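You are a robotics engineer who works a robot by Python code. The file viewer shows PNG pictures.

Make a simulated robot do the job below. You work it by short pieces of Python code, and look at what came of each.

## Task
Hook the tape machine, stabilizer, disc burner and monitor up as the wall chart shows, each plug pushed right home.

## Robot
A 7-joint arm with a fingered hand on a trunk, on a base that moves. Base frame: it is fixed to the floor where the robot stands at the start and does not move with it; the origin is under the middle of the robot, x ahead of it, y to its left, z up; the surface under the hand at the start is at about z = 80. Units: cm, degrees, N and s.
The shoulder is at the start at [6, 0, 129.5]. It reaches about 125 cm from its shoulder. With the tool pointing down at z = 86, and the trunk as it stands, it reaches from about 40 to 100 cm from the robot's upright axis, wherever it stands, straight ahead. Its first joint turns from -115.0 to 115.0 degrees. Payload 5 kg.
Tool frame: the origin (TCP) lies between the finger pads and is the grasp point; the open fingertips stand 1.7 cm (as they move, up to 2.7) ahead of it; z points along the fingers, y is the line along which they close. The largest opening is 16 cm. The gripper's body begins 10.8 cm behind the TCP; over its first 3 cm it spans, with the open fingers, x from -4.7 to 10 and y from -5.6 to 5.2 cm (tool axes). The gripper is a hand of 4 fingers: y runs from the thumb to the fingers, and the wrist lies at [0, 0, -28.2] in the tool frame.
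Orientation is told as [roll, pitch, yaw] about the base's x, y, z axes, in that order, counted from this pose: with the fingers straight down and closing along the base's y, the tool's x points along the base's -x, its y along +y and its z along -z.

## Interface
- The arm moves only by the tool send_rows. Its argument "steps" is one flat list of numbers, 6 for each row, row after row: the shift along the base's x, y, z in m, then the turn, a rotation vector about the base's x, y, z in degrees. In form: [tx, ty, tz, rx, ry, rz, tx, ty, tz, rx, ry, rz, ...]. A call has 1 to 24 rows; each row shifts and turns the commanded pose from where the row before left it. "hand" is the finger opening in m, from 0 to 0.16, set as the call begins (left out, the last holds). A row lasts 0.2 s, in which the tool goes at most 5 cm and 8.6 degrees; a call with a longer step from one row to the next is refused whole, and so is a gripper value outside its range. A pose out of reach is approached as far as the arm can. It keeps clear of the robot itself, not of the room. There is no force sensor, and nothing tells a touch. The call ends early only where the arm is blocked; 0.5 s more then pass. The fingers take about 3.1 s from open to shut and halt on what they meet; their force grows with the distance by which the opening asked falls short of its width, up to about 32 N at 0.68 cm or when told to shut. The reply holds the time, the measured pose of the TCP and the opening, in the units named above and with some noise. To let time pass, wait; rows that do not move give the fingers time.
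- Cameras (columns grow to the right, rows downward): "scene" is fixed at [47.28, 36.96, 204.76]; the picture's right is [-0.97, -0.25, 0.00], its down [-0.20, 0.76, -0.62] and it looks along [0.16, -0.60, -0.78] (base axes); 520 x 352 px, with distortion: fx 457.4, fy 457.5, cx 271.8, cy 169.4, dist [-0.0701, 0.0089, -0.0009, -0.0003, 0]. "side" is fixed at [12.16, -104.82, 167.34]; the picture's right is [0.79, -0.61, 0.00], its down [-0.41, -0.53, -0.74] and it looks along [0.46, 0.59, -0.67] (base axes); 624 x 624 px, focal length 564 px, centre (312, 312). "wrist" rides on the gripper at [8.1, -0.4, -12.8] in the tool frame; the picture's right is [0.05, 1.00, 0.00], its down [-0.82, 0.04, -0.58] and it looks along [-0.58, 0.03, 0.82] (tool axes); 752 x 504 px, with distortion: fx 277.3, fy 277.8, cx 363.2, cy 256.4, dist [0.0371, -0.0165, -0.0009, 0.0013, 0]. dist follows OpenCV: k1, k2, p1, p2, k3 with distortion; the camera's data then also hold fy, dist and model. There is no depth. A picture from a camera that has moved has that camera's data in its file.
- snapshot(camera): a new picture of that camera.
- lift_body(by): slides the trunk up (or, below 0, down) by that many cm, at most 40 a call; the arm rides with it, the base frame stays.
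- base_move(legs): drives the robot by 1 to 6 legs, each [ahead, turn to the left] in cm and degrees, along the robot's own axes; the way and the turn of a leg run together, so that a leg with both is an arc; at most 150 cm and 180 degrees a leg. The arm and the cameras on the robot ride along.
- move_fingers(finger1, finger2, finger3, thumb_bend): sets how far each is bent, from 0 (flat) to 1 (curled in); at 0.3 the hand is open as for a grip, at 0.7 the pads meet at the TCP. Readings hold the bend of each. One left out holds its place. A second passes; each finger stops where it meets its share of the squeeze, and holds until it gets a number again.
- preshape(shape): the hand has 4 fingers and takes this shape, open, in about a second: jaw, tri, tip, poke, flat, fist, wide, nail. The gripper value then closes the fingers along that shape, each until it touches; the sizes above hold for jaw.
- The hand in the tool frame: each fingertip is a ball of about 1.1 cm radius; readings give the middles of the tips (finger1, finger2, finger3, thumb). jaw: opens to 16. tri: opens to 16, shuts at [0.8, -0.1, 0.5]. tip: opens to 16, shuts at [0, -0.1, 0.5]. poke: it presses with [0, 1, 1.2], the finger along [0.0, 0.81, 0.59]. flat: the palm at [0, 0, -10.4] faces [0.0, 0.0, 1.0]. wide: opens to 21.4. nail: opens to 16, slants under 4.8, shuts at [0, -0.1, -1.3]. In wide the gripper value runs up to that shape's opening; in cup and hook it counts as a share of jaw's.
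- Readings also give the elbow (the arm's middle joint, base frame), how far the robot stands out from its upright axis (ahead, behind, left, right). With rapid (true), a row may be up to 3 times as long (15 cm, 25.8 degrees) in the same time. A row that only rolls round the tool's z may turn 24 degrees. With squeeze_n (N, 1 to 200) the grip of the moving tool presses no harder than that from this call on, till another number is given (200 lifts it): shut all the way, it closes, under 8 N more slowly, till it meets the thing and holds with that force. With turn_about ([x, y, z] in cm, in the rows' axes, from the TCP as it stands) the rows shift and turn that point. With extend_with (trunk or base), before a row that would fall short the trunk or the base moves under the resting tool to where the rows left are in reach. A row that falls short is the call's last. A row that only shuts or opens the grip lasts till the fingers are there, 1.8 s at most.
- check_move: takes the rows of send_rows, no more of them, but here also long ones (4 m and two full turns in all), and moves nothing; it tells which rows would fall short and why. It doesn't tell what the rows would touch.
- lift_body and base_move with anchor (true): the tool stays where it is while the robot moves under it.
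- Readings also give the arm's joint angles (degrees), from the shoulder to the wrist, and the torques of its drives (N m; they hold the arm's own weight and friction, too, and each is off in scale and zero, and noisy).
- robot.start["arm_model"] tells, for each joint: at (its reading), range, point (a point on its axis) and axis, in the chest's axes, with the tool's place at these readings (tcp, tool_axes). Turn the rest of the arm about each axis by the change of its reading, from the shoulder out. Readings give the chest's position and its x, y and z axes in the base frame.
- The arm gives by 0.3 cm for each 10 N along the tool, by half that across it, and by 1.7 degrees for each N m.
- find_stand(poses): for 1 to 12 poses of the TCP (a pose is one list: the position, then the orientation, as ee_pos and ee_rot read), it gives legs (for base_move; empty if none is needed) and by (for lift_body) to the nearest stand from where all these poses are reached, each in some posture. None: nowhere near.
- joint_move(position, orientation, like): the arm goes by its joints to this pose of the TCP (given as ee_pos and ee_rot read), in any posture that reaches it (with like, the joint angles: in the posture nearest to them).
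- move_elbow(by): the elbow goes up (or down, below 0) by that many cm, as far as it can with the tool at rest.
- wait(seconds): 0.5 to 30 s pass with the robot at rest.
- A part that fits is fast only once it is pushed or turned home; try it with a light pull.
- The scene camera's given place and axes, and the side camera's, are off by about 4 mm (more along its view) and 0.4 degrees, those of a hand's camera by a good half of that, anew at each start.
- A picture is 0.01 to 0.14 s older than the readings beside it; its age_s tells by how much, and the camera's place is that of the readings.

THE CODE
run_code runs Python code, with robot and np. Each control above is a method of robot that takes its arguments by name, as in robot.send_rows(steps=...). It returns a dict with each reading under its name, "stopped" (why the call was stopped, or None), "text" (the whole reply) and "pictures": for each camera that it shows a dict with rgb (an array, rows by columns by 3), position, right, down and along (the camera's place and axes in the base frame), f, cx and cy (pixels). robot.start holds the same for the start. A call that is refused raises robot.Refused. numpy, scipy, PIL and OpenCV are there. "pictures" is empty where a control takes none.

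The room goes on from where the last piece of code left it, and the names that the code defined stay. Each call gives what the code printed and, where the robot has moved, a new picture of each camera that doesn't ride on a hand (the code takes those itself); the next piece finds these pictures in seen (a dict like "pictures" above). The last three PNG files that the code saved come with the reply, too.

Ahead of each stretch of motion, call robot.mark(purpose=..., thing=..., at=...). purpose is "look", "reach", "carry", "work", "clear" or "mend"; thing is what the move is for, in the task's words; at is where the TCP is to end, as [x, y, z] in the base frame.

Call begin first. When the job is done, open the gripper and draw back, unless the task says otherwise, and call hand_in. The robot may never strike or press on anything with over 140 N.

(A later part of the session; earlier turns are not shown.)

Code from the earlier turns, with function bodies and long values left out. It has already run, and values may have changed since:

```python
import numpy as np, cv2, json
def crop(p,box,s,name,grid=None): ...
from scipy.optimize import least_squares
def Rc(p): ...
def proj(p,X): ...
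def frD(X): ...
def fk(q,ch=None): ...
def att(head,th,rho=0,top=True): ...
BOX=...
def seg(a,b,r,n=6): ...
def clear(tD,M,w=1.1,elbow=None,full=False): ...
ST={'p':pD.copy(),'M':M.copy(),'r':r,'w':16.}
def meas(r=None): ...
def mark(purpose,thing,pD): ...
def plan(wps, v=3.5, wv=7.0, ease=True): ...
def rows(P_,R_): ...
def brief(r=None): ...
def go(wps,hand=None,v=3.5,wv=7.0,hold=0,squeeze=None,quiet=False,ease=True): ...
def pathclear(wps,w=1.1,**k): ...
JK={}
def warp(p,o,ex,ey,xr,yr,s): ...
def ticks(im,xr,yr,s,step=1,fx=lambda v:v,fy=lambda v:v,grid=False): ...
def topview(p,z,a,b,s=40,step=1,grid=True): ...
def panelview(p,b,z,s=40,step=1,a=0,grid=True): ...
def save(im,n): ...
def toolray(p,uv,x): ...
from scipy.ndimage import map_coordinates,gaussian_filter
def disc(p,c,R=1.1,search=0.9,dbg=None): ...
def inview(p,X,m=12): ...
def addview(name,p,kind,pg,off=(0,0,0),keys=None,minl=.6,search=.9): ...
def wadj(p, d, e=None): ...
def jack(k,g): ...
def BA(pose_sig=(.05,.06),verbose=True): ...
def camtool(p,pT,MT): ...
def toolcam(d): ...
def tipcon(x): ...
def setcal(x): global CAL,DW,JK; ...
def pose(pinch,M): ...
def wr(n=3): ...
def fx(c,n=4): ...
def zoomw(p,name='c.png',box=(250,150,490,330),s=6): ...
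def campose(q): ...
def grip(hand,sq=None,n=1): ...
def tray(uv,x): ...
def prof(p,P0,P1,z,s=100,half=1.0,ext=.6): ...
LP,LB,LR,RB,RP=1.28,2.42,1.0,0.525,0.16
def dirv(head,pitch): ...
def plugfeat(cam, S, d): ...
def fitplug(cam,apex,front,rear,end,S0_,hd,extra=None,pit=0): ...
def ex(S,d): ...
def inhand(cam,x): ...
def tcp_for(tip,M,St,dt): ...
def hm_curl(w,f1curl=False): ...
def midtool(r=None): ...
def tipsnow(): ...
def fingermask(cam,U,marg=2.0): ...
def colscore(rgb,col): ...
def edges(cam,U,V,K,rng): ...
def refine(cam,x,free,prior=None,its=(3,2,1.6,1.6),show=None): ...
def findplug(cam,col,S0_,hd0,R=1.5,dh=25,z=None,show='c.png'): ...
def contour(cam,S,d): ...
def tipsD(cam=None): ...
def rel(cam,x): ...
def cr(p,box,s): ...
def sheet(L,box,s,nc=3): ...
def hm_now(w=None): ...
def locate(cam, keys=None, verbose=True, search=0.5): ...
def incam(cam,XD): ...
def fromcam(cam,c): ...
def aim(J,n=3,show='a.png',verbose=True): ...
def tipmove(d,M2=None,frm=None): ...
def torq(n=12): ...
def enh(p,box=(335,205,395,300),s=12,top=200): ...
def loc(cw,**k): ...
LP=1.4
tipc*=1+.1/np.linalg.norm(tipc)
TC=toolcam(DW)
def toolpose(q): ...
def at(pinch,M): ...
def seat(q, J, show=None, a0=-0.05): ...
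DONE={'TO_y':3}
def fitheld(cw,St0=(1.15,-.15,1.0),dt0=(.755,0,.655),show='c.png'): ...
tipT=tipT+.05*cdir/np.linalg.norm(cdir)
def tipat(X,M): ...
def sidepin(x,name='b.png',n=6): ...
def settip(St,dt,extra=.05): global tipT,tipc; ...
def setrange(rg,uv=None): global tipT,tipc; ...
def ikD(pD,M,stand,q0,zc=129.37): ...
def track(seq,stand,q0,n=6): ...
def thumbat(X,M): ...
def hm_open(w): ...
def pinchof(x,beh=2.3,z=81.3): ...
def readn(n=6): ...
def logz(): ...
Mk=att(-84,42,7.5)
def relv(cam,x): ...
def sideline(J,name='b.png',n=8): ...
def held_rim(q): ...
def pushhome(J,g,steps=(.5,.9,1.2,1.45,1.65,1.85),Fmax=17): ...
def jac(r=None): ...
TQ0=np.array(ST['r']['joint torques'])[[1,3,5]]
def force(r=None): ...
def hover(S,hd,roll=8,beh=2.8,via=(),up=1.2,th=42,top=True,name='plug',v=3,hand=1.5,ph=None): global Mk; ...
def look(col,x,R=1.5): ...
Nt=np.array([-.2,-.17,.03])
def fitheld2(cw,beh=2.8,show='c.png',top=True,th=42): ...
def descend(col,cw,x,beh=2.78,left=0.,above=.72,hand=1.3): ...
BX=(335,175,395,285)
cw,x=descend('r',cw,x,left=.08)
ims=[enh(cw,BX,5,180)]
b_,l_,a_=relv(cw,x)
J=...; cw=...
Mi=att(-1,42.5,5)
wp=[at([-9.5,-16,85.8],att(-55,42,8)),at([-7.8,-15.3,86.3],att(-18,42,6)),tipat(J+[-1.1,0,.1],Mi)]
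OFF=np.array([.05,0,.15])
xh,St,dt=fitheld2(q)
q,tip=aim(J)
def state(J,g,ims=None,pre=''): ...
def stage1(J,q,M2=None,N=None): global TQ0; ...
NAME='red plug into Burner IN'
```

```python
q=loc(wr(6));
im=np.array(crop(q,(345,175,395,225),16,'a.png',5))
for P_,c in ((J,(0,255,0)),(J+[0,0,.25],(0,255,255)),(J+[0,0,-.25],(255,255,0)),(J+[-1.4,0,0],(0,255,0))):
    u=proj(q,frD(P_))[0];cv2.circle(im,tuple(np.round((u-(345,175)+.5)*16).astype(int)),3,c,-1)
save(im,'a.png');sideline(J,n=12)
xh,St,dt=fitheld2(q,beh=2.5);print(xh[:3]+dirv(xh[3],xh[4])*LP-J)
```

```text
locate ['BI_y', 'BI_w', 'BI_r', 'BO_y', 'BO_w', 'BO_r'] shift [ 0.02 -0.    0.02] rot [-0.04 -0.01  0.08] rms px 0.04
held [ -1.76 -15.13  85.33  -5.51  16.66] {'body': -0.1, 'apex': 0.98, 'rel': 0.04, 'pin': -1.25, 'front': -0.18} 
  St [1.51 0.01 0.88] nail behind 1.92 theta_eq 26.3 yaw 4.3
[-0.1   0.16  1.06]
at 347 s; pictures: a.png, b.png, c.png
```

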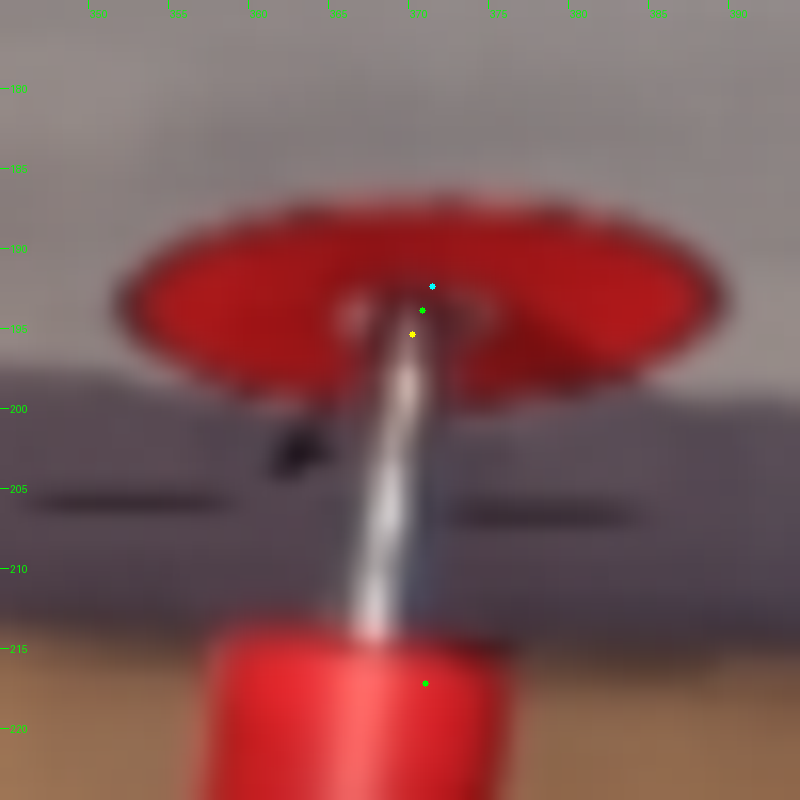

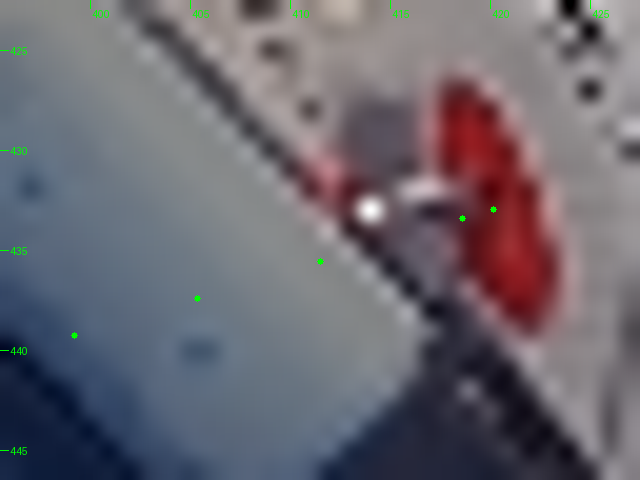

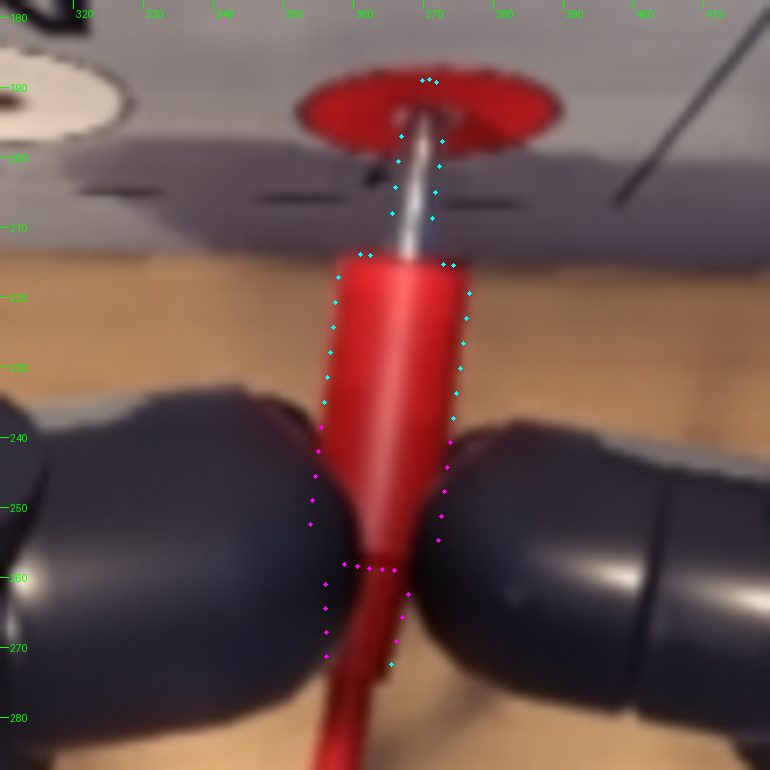

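```python
def seat(q,J,show=None,a0=-.05,h0=None):
    best=None
    for h in ((0,-6,6) if h0 is None else (h0,)):
        x=np.array([J[0]+a0,J[1]+a0*np.sin(np.radians(h)),J[2],h,0.])
        for rng in (3,2,1.5):
            U,V,K=contour(q,x[:3],dirv(x[3],x[4]));off,g=edges(q,U,V,K,rng);T=U+V*off[:,None]
            w=np.clip(g/12,0,1)*~fingermask(q,U,0)*np.array([{'pin':0,'body':1,'rel':0,'apex':0,'front':.5,'rear':1}[k] for k in K])
            w[K=='rear']=np.clip(g[K=='rear']/6,0,1)
            def f(y):
                xx=x.copy();xx[[0,1,3]]=y;U2=contour(q,xx[:3],dirv(xx[3],xx[4]))[0];return ((U2-T)*V).sum(1)*w/.35
            x[[0,1,3]]=least_squares(f,x[[0,1,3]],loss='cauchy',f_scale=1.5,x_scale=[.1,.1,2]).x
        U,V,K=contour(q,x[:3],dirv(x[3],x[4]));e=((T-U)*V).sum(1)
        sc=(np.minimum(g,40)*np.exp(-e**2/.5)*(w>0)).sum()
        if best is None or sc>best[0]: best=(sc,x.copy(),U,e,K,w)
    sc,x,U,e,K,w=best
    print('seat gap %.2f  side %.2f  head %.1f'%(J[0]-x[0],x[1]-J[1],x[3]),{k:round(float(np.median(e[K==k])),2) for k in ('front','rear')})
    if show:
        c=U.mean(0).astype(int);box=(c[0]-45,c[1]-50,c[0]+45,c[1]+50);sc=6
        im=np.array(crop(q,box,sc,show,10))
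        for u,ww in zip(U,w):
            if ww>.2: cv2.circle(im,tuple(np.round((u-box[:2]+.5)*sc).astype(int)),1,(0,255,255),-1)
        save(im,show)
    return J[0]-x[0]
seat(q,J,a0=-1.35)
tipc=incam(q,J+[0,.05,.27]);tipT=TC['position']+tipc@Rc(TC);print(np.linalg.norm(tipc))
mark('mend','red plug into Burner IN',ST['p'])
go([(ST['p']+[-.4,-.07,-.3],ST['M'])],v=.25,quiet=True)
q,tip=aim(J);sideline(J,n=12)
```

```text
seat gap 1.45  side 0.22  head -8.0 {'front': 0.76, 'rear': 0.31}
16.486519788672975
locate ['BI_y', 'BI_w', 'BI_r', 'BO_y', 'BO_w', 'BO_r'] shift [-0.01  0.01  0.  ] rot [0.03 0.   0.04] rms px 0.06
tip [ -0.54 -15.54  84.65] to hole [0.22 0.12 0.02]
at 349 s; pictures: scene, side, a.png, b.png
```

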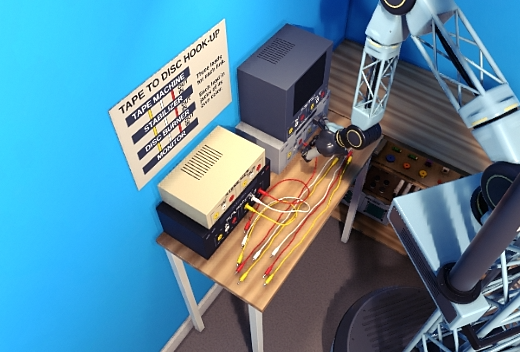

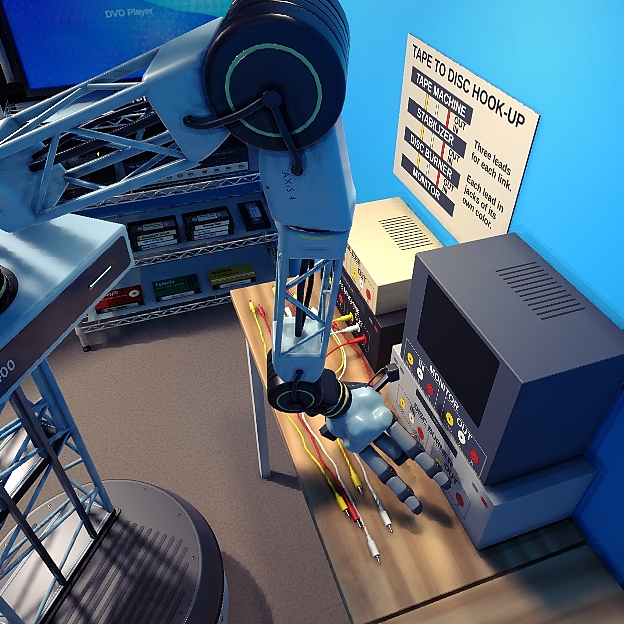

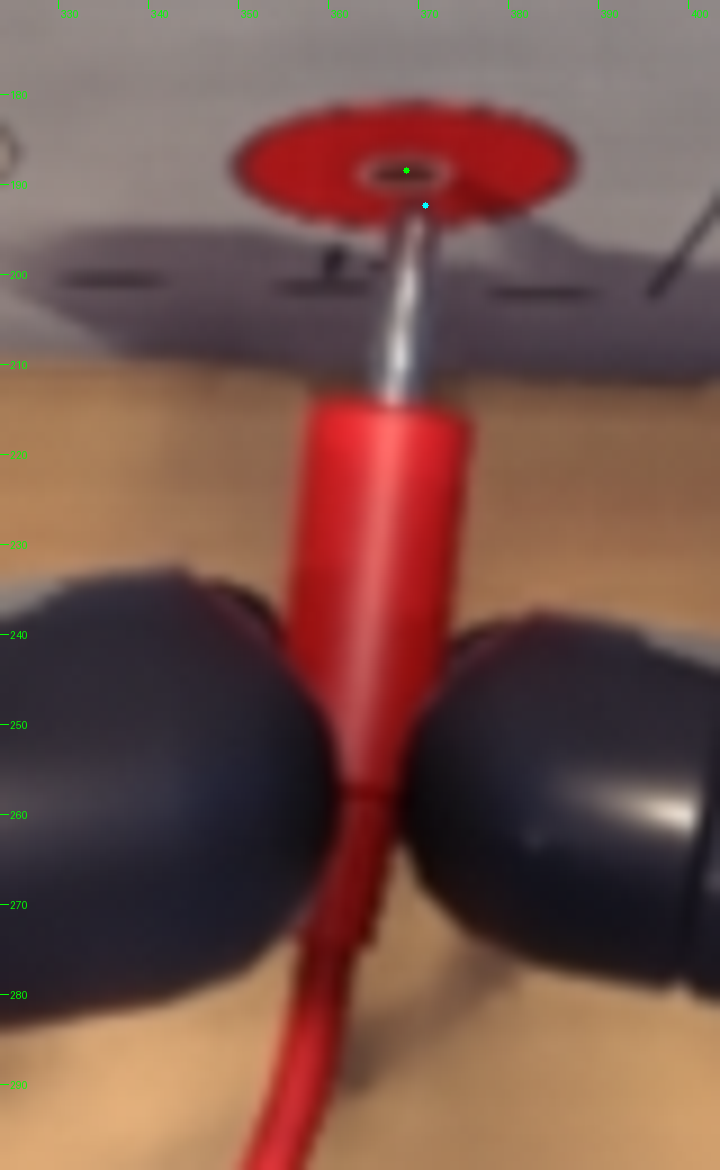

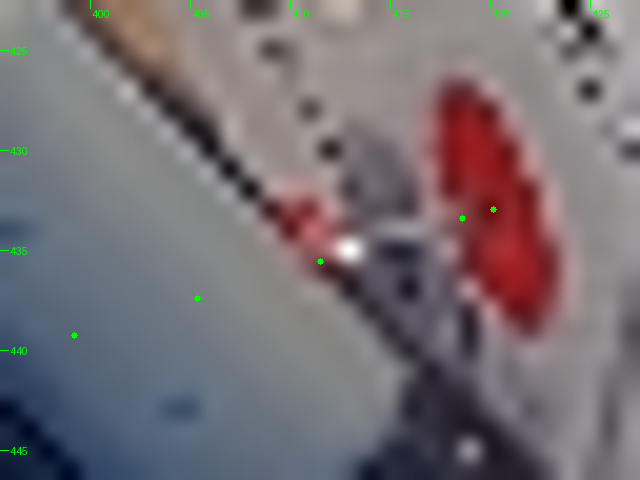

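```python
def stage1b(J,e,N=None,steps=(.45,.8,1.15,1.5,1.8,2.0)):
    global TQ0
    N=Nt if N is None else N;ims=[];M=ST['M'];TQ0=np.array(ST['r']['joint torques'])[[1,3,5]]
    mark('work',NAME,ST['p']+e+[1.4,0,0])
    p0=ST['p']+e
    go([(p0+[-min(.15,e[0]*.6),0,0],M),(p0+[.3,0,0],M)],v=.2,quiet=True)
    q,pT,MT,pin,F,g=state(J,1.12,ims,'start')
    if g>1.32: save(np.hstack(ims),'a.png');print('NOT IN');return g,pin
    n=pT+MT@(N*[1,0,1]+[0,midtool()[1]+.1,0]);c=np.array([0,J[1]-n[1],0]);print('square',c,'nail z',n[2]-J[2])
    beh0=J[0]-g-pin[0];p0=ST['p']+c
    for da in steps:
        go([(p0+[da,0,0],M)],v=.22,quiet=True)
        q,pT,MT,pin,F,g=state(J,g-.2,ims,str(da));slip=beh0-(J[0]-g-pin[0]);print('    slip %.2f'%slip)
        if slip>.3 or g<.1 or F[1]>19: break
    save(np.hstack(ims),'a.png');return g,pin
g,pin=stage1b(J,np.array([.22,.08,.0]))
```

```text
start [1.  0.4 0.1] pinch [-3.9   0.6   0.92] sep 2.50  seat gap 1.36  side 0.24  head -7.5 {'front': 0.5, 'rear': 0.25}
NOT IN
at 350 s; pictures: scene, side, a.png
```

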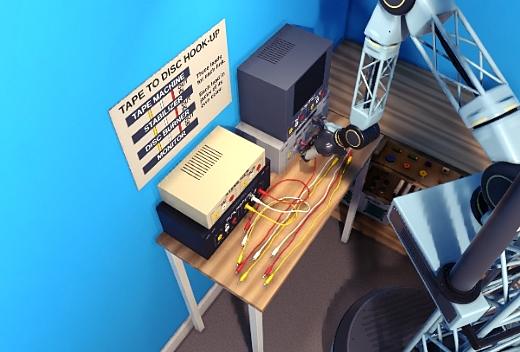

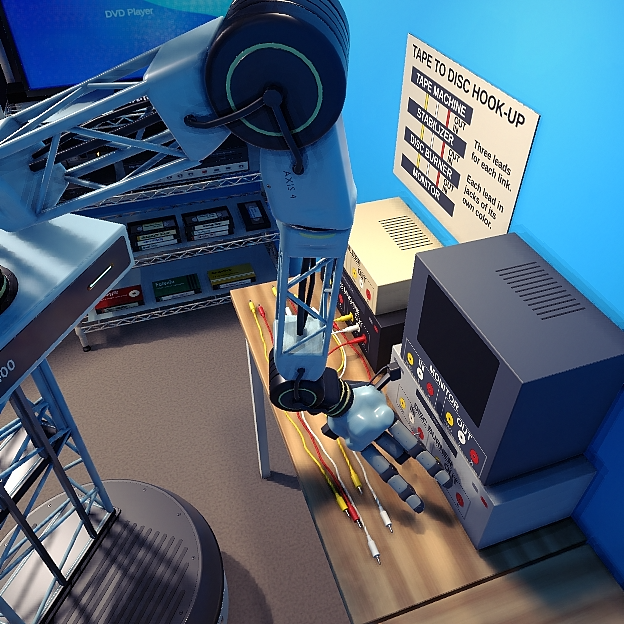

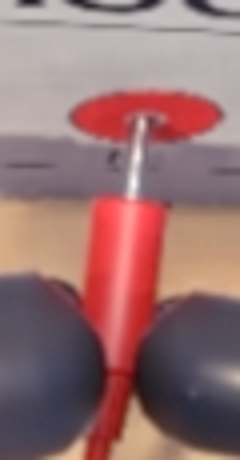

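```python
def stage1c(J,g,N=None,steps=(.45,.8,1.15,1.5,1.8,2.0),ims=None):
    N=Nt if N is None else N;ims=[] if ims is None else ims;M=ST['M']
    q,pT,MT,pin,F,g=state(J,g,ims,'start')
    if g>1.32: save(np.hstack(ims),'a.png');print('NOT IN');return g,pin
    n=pT+MT@(N*[1,0,1]+[0,midtool()[1]+.1,0]);c=np.array([0,J[1]-n[1],0]);print('square',c,'nail z',n[2]-J[2])
    beh0=J[0]-g-pin[0];p0=ST['p']+c
    if abs(c[1])>.2: go([(p0+[.1,0,0],M)],v=.2,quiet=True)
    for da in steps:
        go([(p0+[da,0,0],M)],v=.22,quiet=True)
        q,pT,MT,pin,F,g=state(J,g-.2,ims,str(da));slip=beh0-(J[0]-g-pin[0]);print('    slip %.2f'%slip)
        if slip>.3 or g<.1 or F[1]>19: break
    save(np.hstack(ims),'a.png');return g,pin
go([(ST['p']+[.22,-.05,0],ST['M'])],v=.2,quiet=True)
g,pin=stage1c(J,1.15)
```

```text
start [5.7 4.1 2. ] pinch [-3.75  0.71  0.9 ] sep 2.62  seat gap 1.24  side 0.23  head -9.3 {'front': 0.37, 'rear': -0.06}
square [ 0.   -0.48  0.  ] nail z -0.14183332092316903
0.45 [4.5 4.4 2.7] pinch [-3.17  0.29  0.86] sep 2.58  seat gap 1.12  side 0.05  head -3.4 {'front': -0.02, 'rear': 0.06}
    slip 0.47
at 353 s; pictures: scene, side, a.png
```

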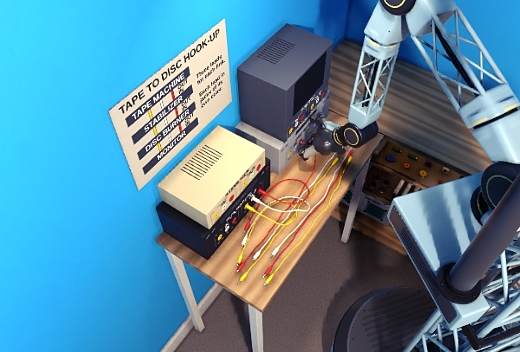

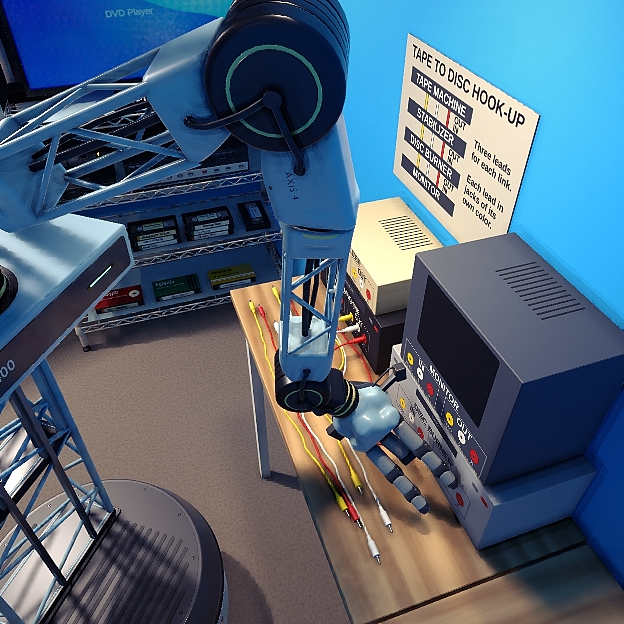

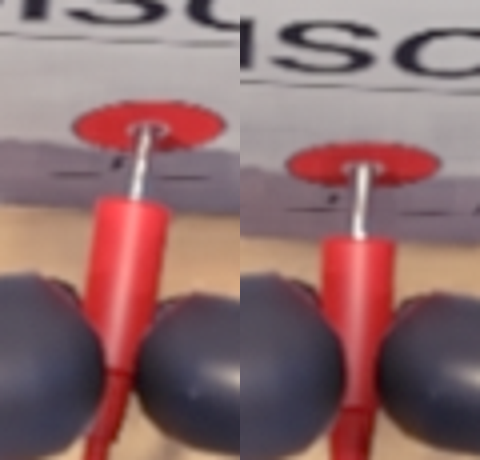

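```python
sideline(J,n=16)
q=loc(wr(6));seat(q,J,a0=-1.1,show='a.png');print(tipsD(q));logz()
cc=fx('scene',16);u=proj(cc,frD(J+[-1.5,0,0]))[0].astype(int);im=np.array(crop(cc,(u[0]-16,u[1]-12,u[0]+16,u[1]+12),20,'c.png',5))
```

```text
locate ['BI_y', 'BI_w', 'BI_r', 'BO_y', 'BO_w'] shift [-0.01  0.    0.02] rot [-0.02  0.    0.01] rms px 0.05
seat gap 1.12  side 0.04  head -5.0 {'front': -0.12, 'rear': 0.05}
[[ -1.61 -27.26  88.4 ]
 [ -3.48 -16.43  85.54]
 [ -6.42 -27.88  84.79]
 [ -3.47 -13.84  85.48]]
err [-0.    0.03  0.11] rot [0.07 0.4  0.15] tq [-43.47  -4.22  -0.05  -2.1 ] z f/t 85.56 85.5 tips [-0.04  1.07 -1.21] [ 0.   -1.51 -1.39] w 12.47
at 353 s; pictures: b.png, a.png, c.png
```

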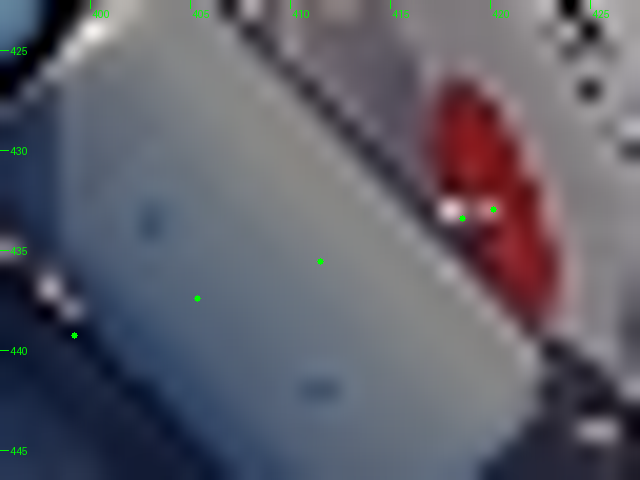

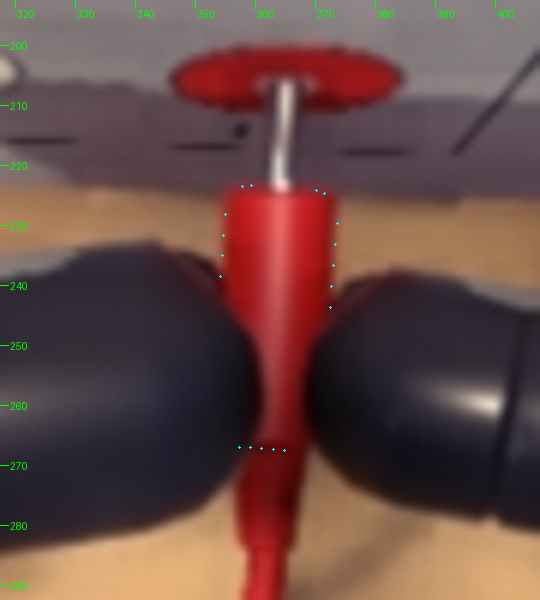

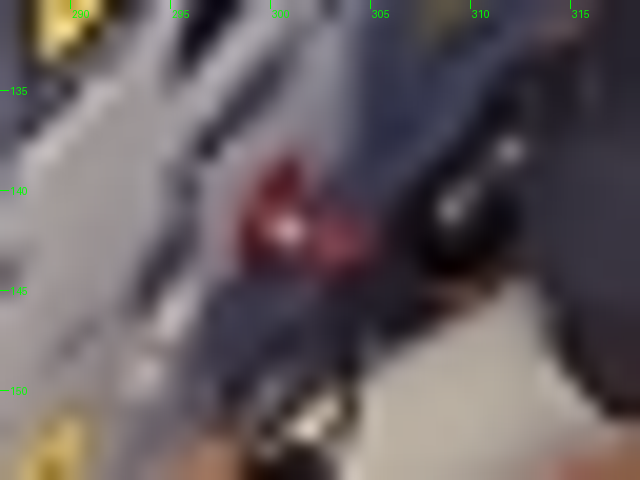

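```python
def pinmove(d,M2=None):
    M=ST['M'];M2=M if M2 is None else M2;N=Nt
    return (ST['p']+M@N+np.array(d,float)-M2@N,M2)
M=att(-5,43,5);ims=[]
go([pinmove([-.03,-.24,.26],M)],v=.2,wv=1.5,quiet=True)
q,pT,MT,pin,F,g=state(J,1.1,ims,'sq');p0=ST['p'].copy();beh0=J[0]-g-pin[0]
for da in (.3,.6):
    go([(p0+[da,0,0],M)],v=.2,quiet=True)
    q,pT,MT,pin,F,g=state(J,g-.15,ims,str(da));slip=beh0-(J[0]-g-pin[0]);print('    slip %.2f'%slip)
    if slip>.2: break
save(np.hstack(ims),'a.png');print(tipsD(q))
```

```text
sq [3.4 3.9 1.9] pinch [-3.13  0.12  1.14] sep 2.56  seat gap 1.08  side -0.08  head 2.4 {'front': 0.24, 'rear': 0.05}
0.3 [11.1  8.2  5.4] pinch [-3.04  0.15  1.08] sep 2.56  seat gap 1.04  side -0.07  head 2.4 {'front': 0.22, 'rear': 0.04}
    slip 0.05
0.6 [6.2 6.6 3.6] pinch [-2.62  0.18  1.17] sep 2.56  seat gap 0.92  side -0.06  head 4.6 {'front': -0.16, 'rear': -0.02}
    slip 0.35
[[ -1.59 -27.49  88.86]
 [ -2.97 -16.49  85.86]
 [ -6.42 -27.82  85.14]
 [ -2.84 -13.92  85.85]]
at 355 s; pictures: scene, side, a.png
```

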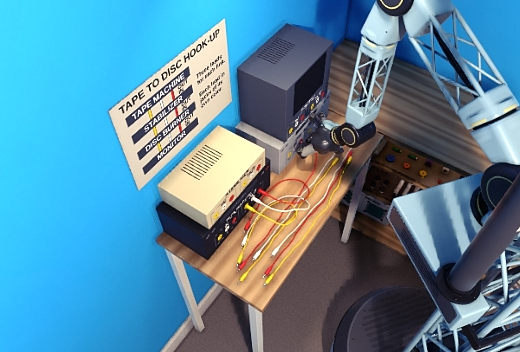

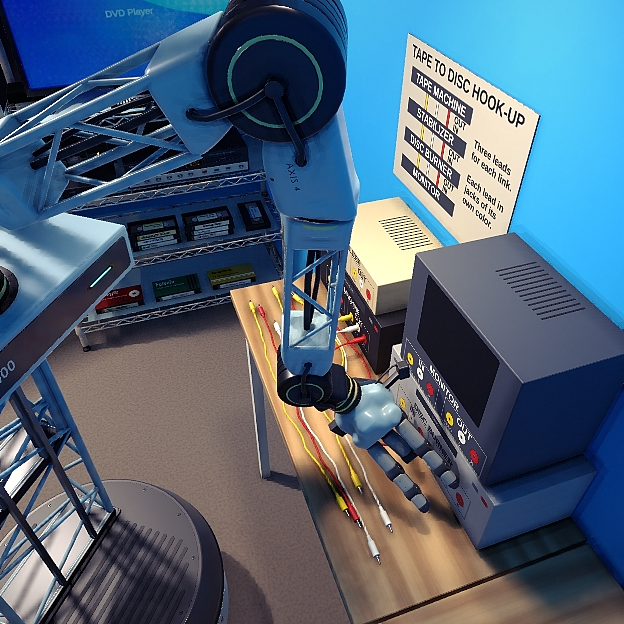

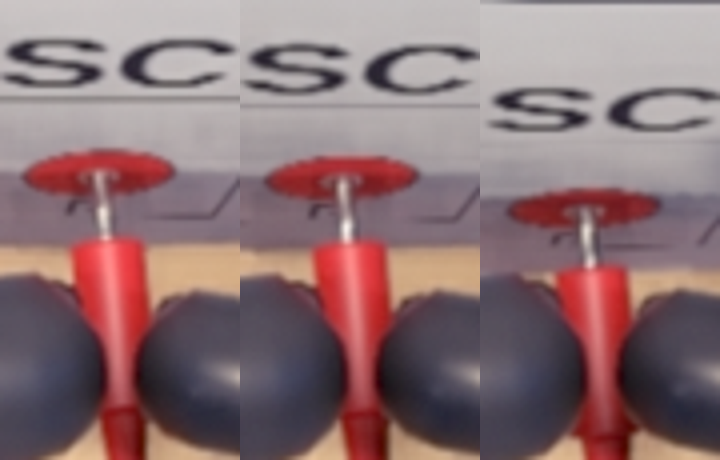

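```python
M=att(-7.5,43,5);ims=[]
go([pinmove([.05,.1,-.03],M)],v=.2,wv=1.5,quiet=True)
q,pT,MT,pin,F,g=state(J,.9,ims,'sq');p0=ST['p'].copy();beh0=J[0]-g-pin[0]
for da in (.25,.45):
    if g<.78: break
    go([(p0+[da,0,0],M)],v=.2,quiet=True)
    q,pT,MT,pin,F,g=state(J,g-.1,ims,str(da));slip=beh0-(J[0]-g-pin[0]);print('    slip %.2f'%slip)
    if slip>.2: break
save(np.hstack(ims),'a.png');print(tipsD(q))
```

```text
sq [3.3 3.6 1.7] pinch [-2.45  0.25  1.19] sep 2.56  seat gap 0.72  side -0.12  head -10.8 {'front': -1.23, 'rear': -0.25}
[[ -2.05 -27.71  88.85]
 [ -2.77 -16.42  85.83]
 [ -6.66 -27.82  85.08]
 [ -2.53 -13.86  85.82]]
at 356 s; pictures: scene, side, a.png
```

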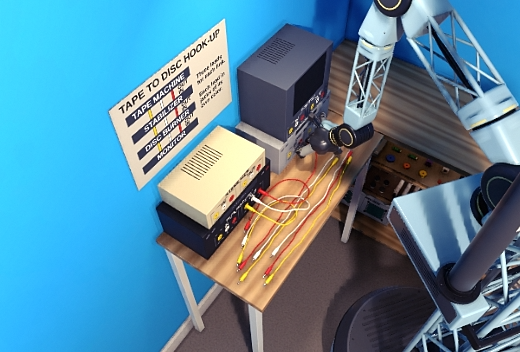

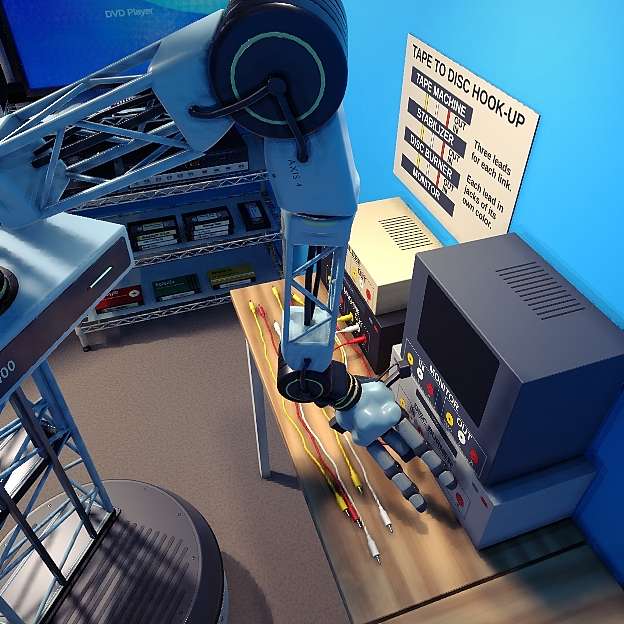

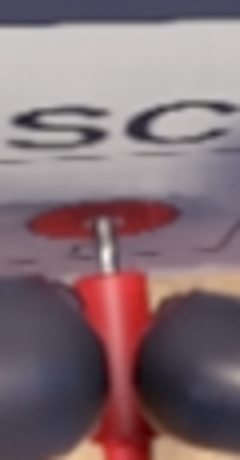

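```python
def gapfront(q,J,col,rng=(.3,1.9)):
    out=[]
    for db in (-.33,.33):
        g=np.arange(rng[0],rng[1]+.8,.02);P=np.c_[J[0]-g,np.full(len(g),J[1]+db),np.full(len(g),J[2]+.4)]
        U=proj(q,frD(P));im=np.stack([map_coordinates(q['rgb'][...,c].astype(float),[U[:,1],U[:,0]],order=1) for c in range(3)],-1)
        ref=im[-8:].mean(0);d=np.linalg.norm(im/np.linalg.norm(im,axis=1)[:,None]-ref/np.linalg.norm(ref),axis=1) if col!='w' else np.maximum(ref.mean()-im.mean(1),0)/ref.mean()
        gr=-np.gradient(gaussian_filter(d,2));gr[g>rng[1]]=0;out.append(g[gr.argmax()])
    return np.round(out,2)
print(gapfront(q,J,'r',(.5,1.2)))
p0=ST['p'].copy();ims=[]
go([(p0+[.33,0,0],M)],v=.2,quiet=True)
q,pT,MT,pin,F,g=state(J,.8,ims);print(gapfront(q,J,'r',(.5,1.2)));print(tipsD(q))
save(enh(q,(330,195,400,295),8,220),'a.png')
```

```text
[0.82 1.16]
 [8.2 7.1 5. ] pinch [-2.29  0.26  1.17] sep 2.56  seat gap 0.59  side -0.12  head -11.1 {'front': -1.46, 'rear': -0.2}
[0.62 1.04]
[[ -1.89 -27.82  88.98]
 [ -2.62 -16.53  85.95]
 [ -6.51 -27.93  85.21]
 [ -2.38 -13.97  85.94]]
at 356 s; pictures: scene, side, a.png
```

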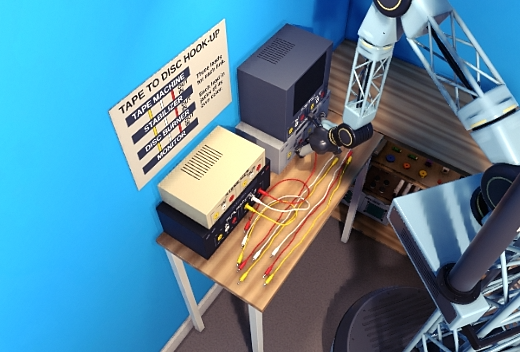

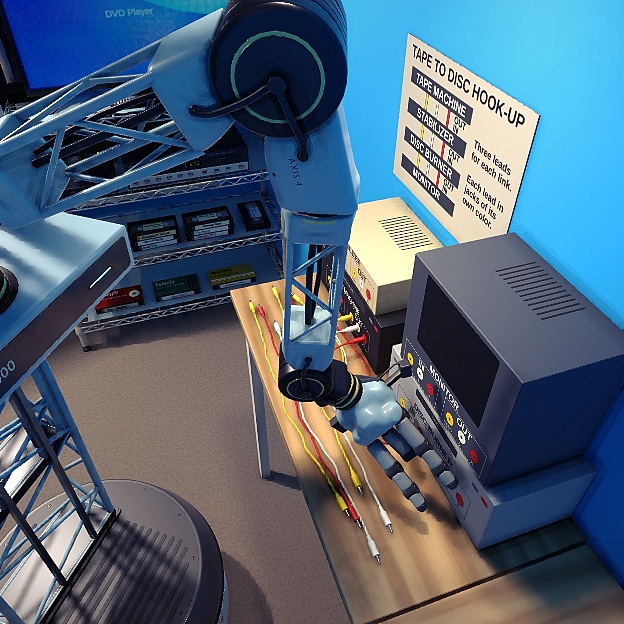

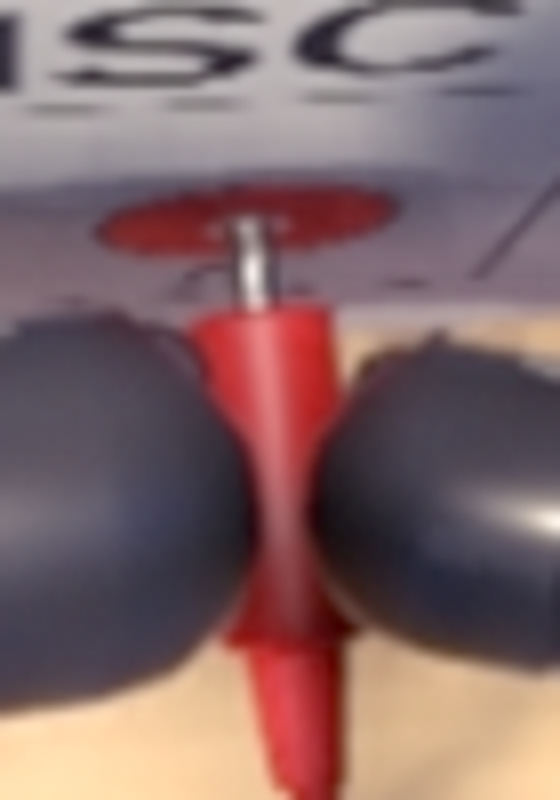

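```python
def stage2(J,g,M2,unload=.3,above=.55,back=1.25):
    global TQ0,OFF
    M=ST['M'];go([(ST['p']+[-unload,0,0],M)],v=.3,quiet=True)
    grip(1.15,200)
    q=loc(wr(),verbose=False);pT,MT=toolpose(q);OFF=pT-ST['p'];print('OFF',OFF)
    P2=np.array([J[0]-g-LB-back,J[1]+.08,J[2]+above]);pin=pT+MT@midtool()
    go([at([P2[0]+.3,P2[1],pin[2]-.1],M2),at(P2,M2)],v=.6,wv=3,quiet=True)
    q=loc(wr(),verbose=False);pT,MT=toolpose(q);pin=pT+MT@midtool();g=seat(q,J,a0=-g,show='c.png');P2[0]=J[0]-g-LB-back;e=P2-pin;print('pinch err',e)
    if np.abs(e).max()>.6: print('CHECK');return g,False
    if np.abs(e).max()>.18: go([(ST['p']+e,M2)],v=.3,quiet=True)
    TQ0=np.array(ST['r']['joint torques'])[[1,3,5]]
    grip(0,25,n=2)
    ST['r']=robot.move_fingers(finger1=0.0,finger3=0.0);print(ST['r']['bend'])
    mark('work',NAME,ST['p']+[g+.6,0,0])
    ims=[];p0=ST['p'].copy();da=0;last=9
    for i in range(7):
        da+=max(.2,min(g*.8+.3,.8)) if i<2 else max(.2,min(g,.3))
        go([(p0+[da,0,0],M2)],v=.25,quiet=True)
        q,pT,MT,pin,F,g=state(J,g-.25,ims,'%.2f'%da);Fm=F[1:].mean()
        if Fm>23 or (g<.11 and last-g<.02 and Fm>13) or (g<.09 and Fm>17) or J[0]-g-pin[0]<2.8: break
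        last=g
    save(np.hstack(ims),'a.png');return g,(g<.1 and Fm>13),Fm
res=stage2(J,.72,att(-3,43,5));print(res)
```

```text
t 358.6 tcp [ -1.83 -15.78  84.86] err [ 0.03 -0.07  0.13] rot err [0.18 0.29 0.01] w 1.19 stop None
  q [-13.0, 59.1, 7.0, 124.7, -2.2, -46.0, 73.9] tq [-0.67, -43.02, 3.62, -2.27, -0.08, -1.37, -0.17] 
  tips [[2.96, 12.19, -1.19], [-0.02, 1.7, -1.08], [-3.03, 12.47, -1.52], [0.02, -1.87, -1.47]] bend [0.03, 0.72, 0.0, 0.58]
OFF [-0.01 -0.09  0.2 ]
seat gap 0.74  side 0.06  head 0.1 {'front': 0.25, 'rear': 0.06}
pinch err [-0.03 -0.    0.06]
t 361.8 tcp [ -3.83 -15.37  84.27] err [0.03 0.18 0.14] rot err [ 0.    0.4  -0.02] w 0.0 stop None
  q [-10.8, 59.9, 6.9, 126.5, -8.2, -47.8, 72.7] tq [1.24, -42.95, 2.18, -2.53, 0.42, -1.72, -0.08] 
  tips [[3.0, 10.89, -0.3], [-0.05, 0.95, -1.21], [-2.92, 10.78, -0.15], [-0.03, -1.5, -1.36]] bend [0.16, 0.74, 0.16, 0.86]
[0.0, 0.74, 0.0, 0.86]
0.80 [17.6 16.9 15.1] pinch [-4.23  0.36  0.57] sep 2.48  seat gap 0.52  side 0.06  head -0.3 {'front': 0.39, 'rear': 0.08}
1.52 [16.3 18.8 15.9] pinch [-3.69  0.29  0.6 ] sep 2.48  seat gap 0.09  side 0.05  head 0.5 {'front': 0.13, 'rear': 0.01}
(np.float64(0.08678698962781828), np.True_, np.float64(17.35))
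at 365 s; pictures: scene, side, c.png, a.png
```

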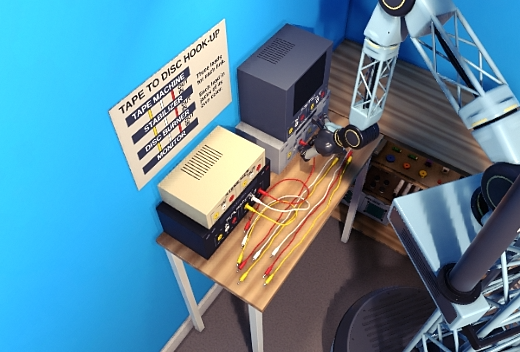

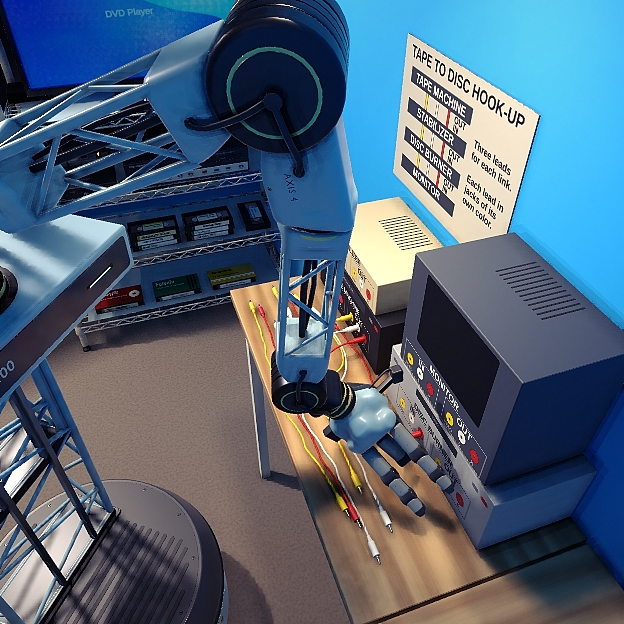

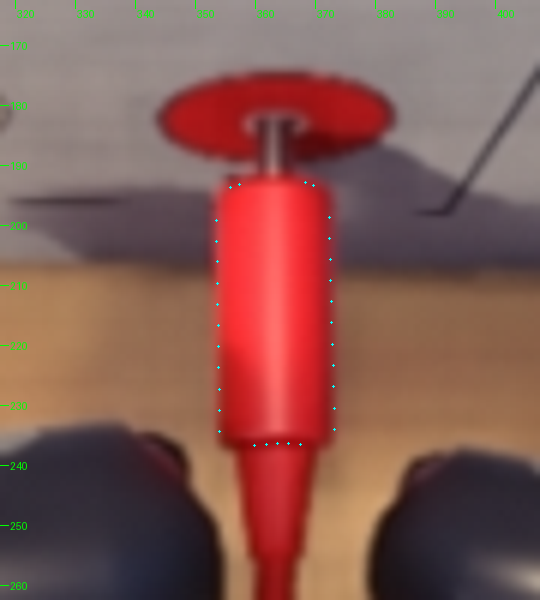

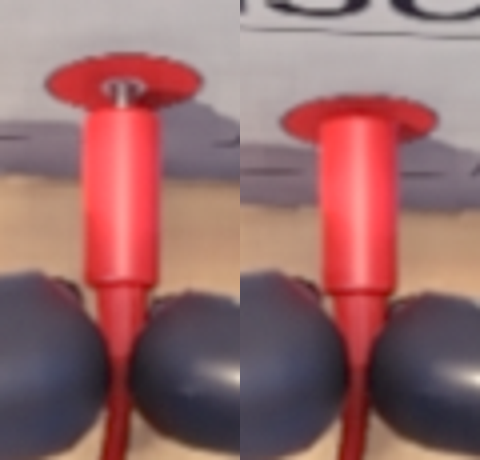

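```python
def finish(key,g,lead,extra=.25,lift=((-.3,0,1.8),(-1.5,0,3.8))):
    J=JK[key];M=ST['M'];ims=[]
    for i in range(3):
        go([(ST['p']+[extra,0,0],M)],v=.25,quiet=True);q,pT,MT,pin,F,g2=state(J,g,ims,'last');Fm=F[1:].mean()
        done=g-g2<.025;g=g2
        if done or Fm>26: break
    if g>.12: save(np.hstack(ims),'a.png');print('NOT HOME');return False
    go([(ST['p']+[-(Fm+3.5)*.04,0,0],M)],v=.4,quiet=True);q,pT,MT,pin,F,g3=state(J,g,ims,'pull')
    if g3>g+.05: save(np.hstack(ims),'a.png');print('CAME OUT');return False
    p0=ST['p'].copy();mark('clear',NAME.replace('into','in'),p0+lift[-1]);grip(1.5,200)
    go([(p0+l,M) for l in lift],v=1.3,quiet=True)
    q=loc(wr(4),verbose=False);g=seat(q,J);ims.append(enh(q,(335,165,395,280),4,220));save(np.hstack(ims),'a.png')
    DONE[key]=lead;return True
print(finish('BI_r',res[0],4))
cs=fx('side',6);save(topview(cs,80.4,(-24,2),(-40,10),s=20,step=2),'b.png')
save(wr()['rgb'],'c.png')
```

```text
last [24.5 24.5 21.2] pinch [-3.67  0.31  0.61] sep 2.48  seat gap 0.07  side 0.04  head 0.1 {'front': 0.11, 'rear': 0.02}
pull [-4.2 -0.1 -0.6] pinch [-3.7   0.3   0.64] sep 2.48  seat gap 0.07  side 0.05  head 0.3 {'front': 0.16, 'rear': 0.03}
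t 367.8 tcp [ -3.14 -15.52  84.28] err [-0.    0.03  0.15] rot err [ 0.08  0.3  -0.25] w 1.68 stop None
  q [-10.8, 59.9, 7.2, 125.6, -7.7, -47.0, 72.5] tq [-0.07, -42.33, 3.79, -1.65, 0.03, -1.3, -0.18] 
  tips [[2.93, 12.42, -1.54], [-0.01, 1.88, -1.21], [-2.96, 12.46, -1.56], [-0.05, -2.1, -1.37]] bend [0.02, 0.71, 0.01, 0.56]
seat gap 0.05  side 0.04  head -0.1 {'front': 0.21, 'rear': 0.01}
True
at 369 s; pictures: scene, side, a.png, b.png, c.png
```

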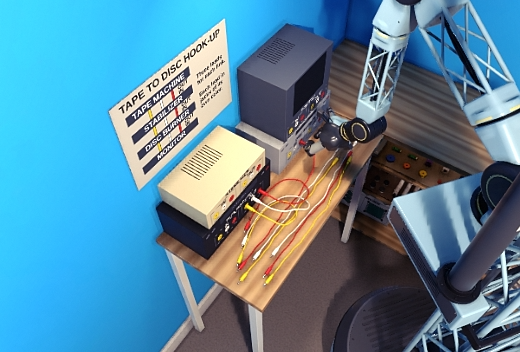

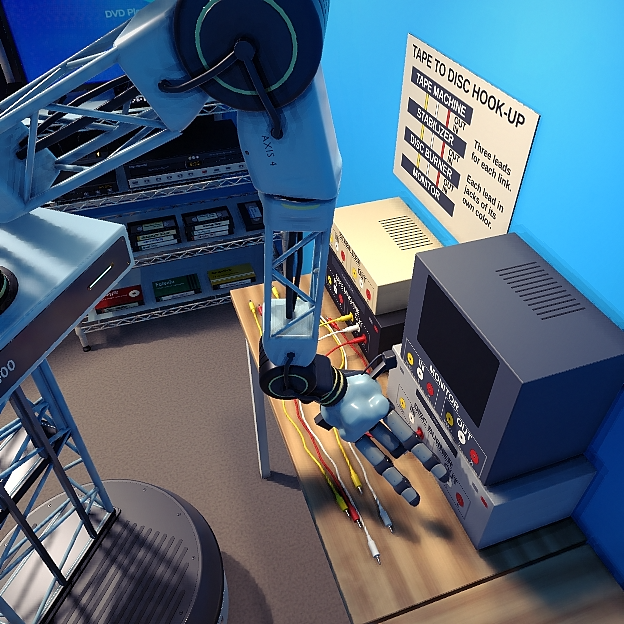

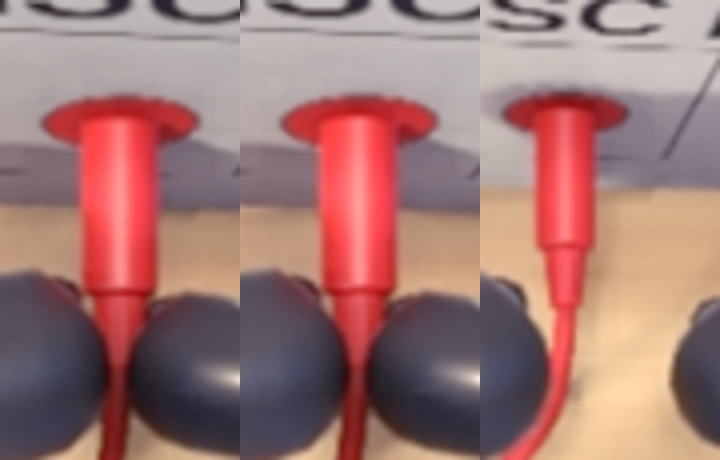

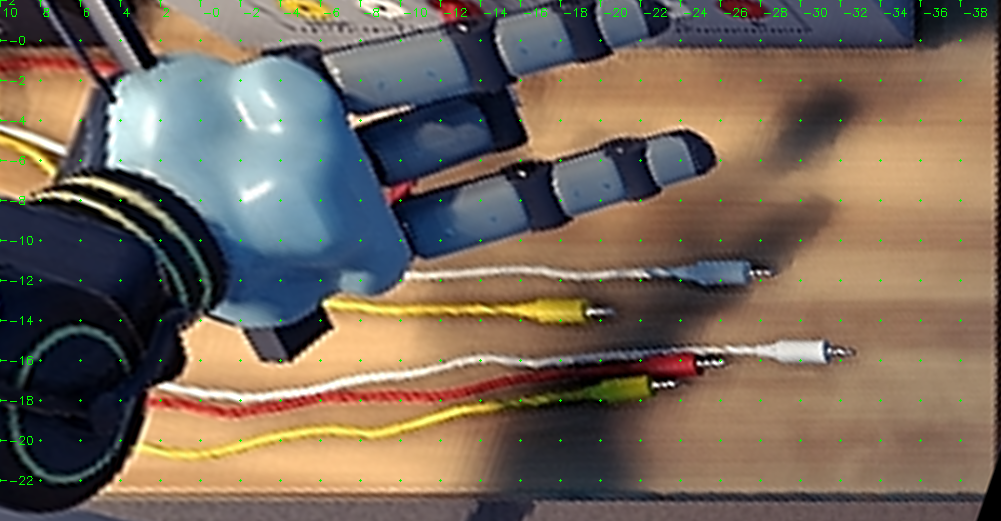

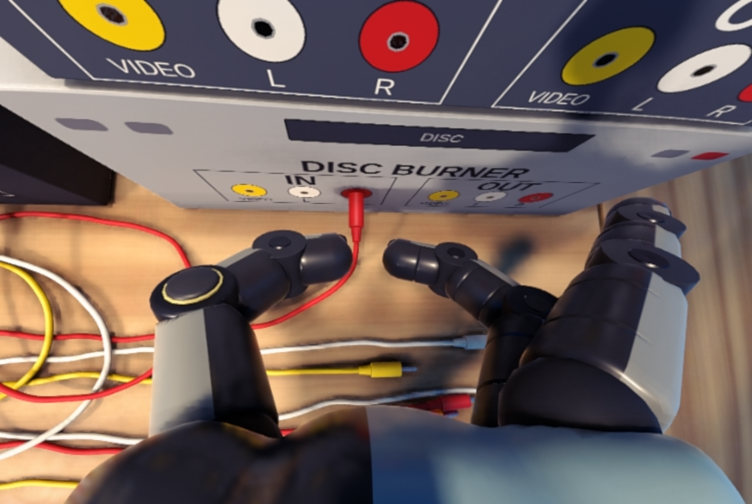

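```python
def addplugs():
    for k in DONE:
        J_=JK[k];BOX[k]=([J_[0]-3.4,J_[1]-.45,J_[2]-.45],[J_[0],J_[1]+.45,J_[2]+.45])
addplugs();Nt=np.array([-.22,-.12,.07])
OFF=np.array([.05,-.03,.2])
via=[at([-9.5,-20,90],att(-45,42,7))]
x=hover((-11.6,-27.4),-89,roll=9,via=via,name='white plug',ph=-90)
if x is not None:
    cw,x=look('w',x);save(cw['rgb'],'b.png')
```

```text
(16, [('thumb/table', 0.8), ('f2/table', 1.2), ('f3/table', 2.0), ('wrist/mon', 2.8), ('thumb/BI_r', 3.0), ('palm/BI_r', 3.0)])
err [-0.09 -0.09  0.22] rot [-0.13 -0.04 -0.49] tq [-45.62  -3.16   0.    -1.35] z f/t 82.8 82.36 tips [-0.01  1.88 -1.21] [ 0.   -1.97 -1.42] w 1.66
plug w [-11.59 -27.24  80.61 -90.55   0.  ] score 0.85 {'body': -0.0, 'rear': -0.36, 'apex': -0.55, 'rel': 0.08, 'pin': -0.12, 'front': 0.18}
rel (behind,left,above) [ 2.49 -0.27  1.93]
at 373 s; pictures: scene, side, c.png, b.png
```

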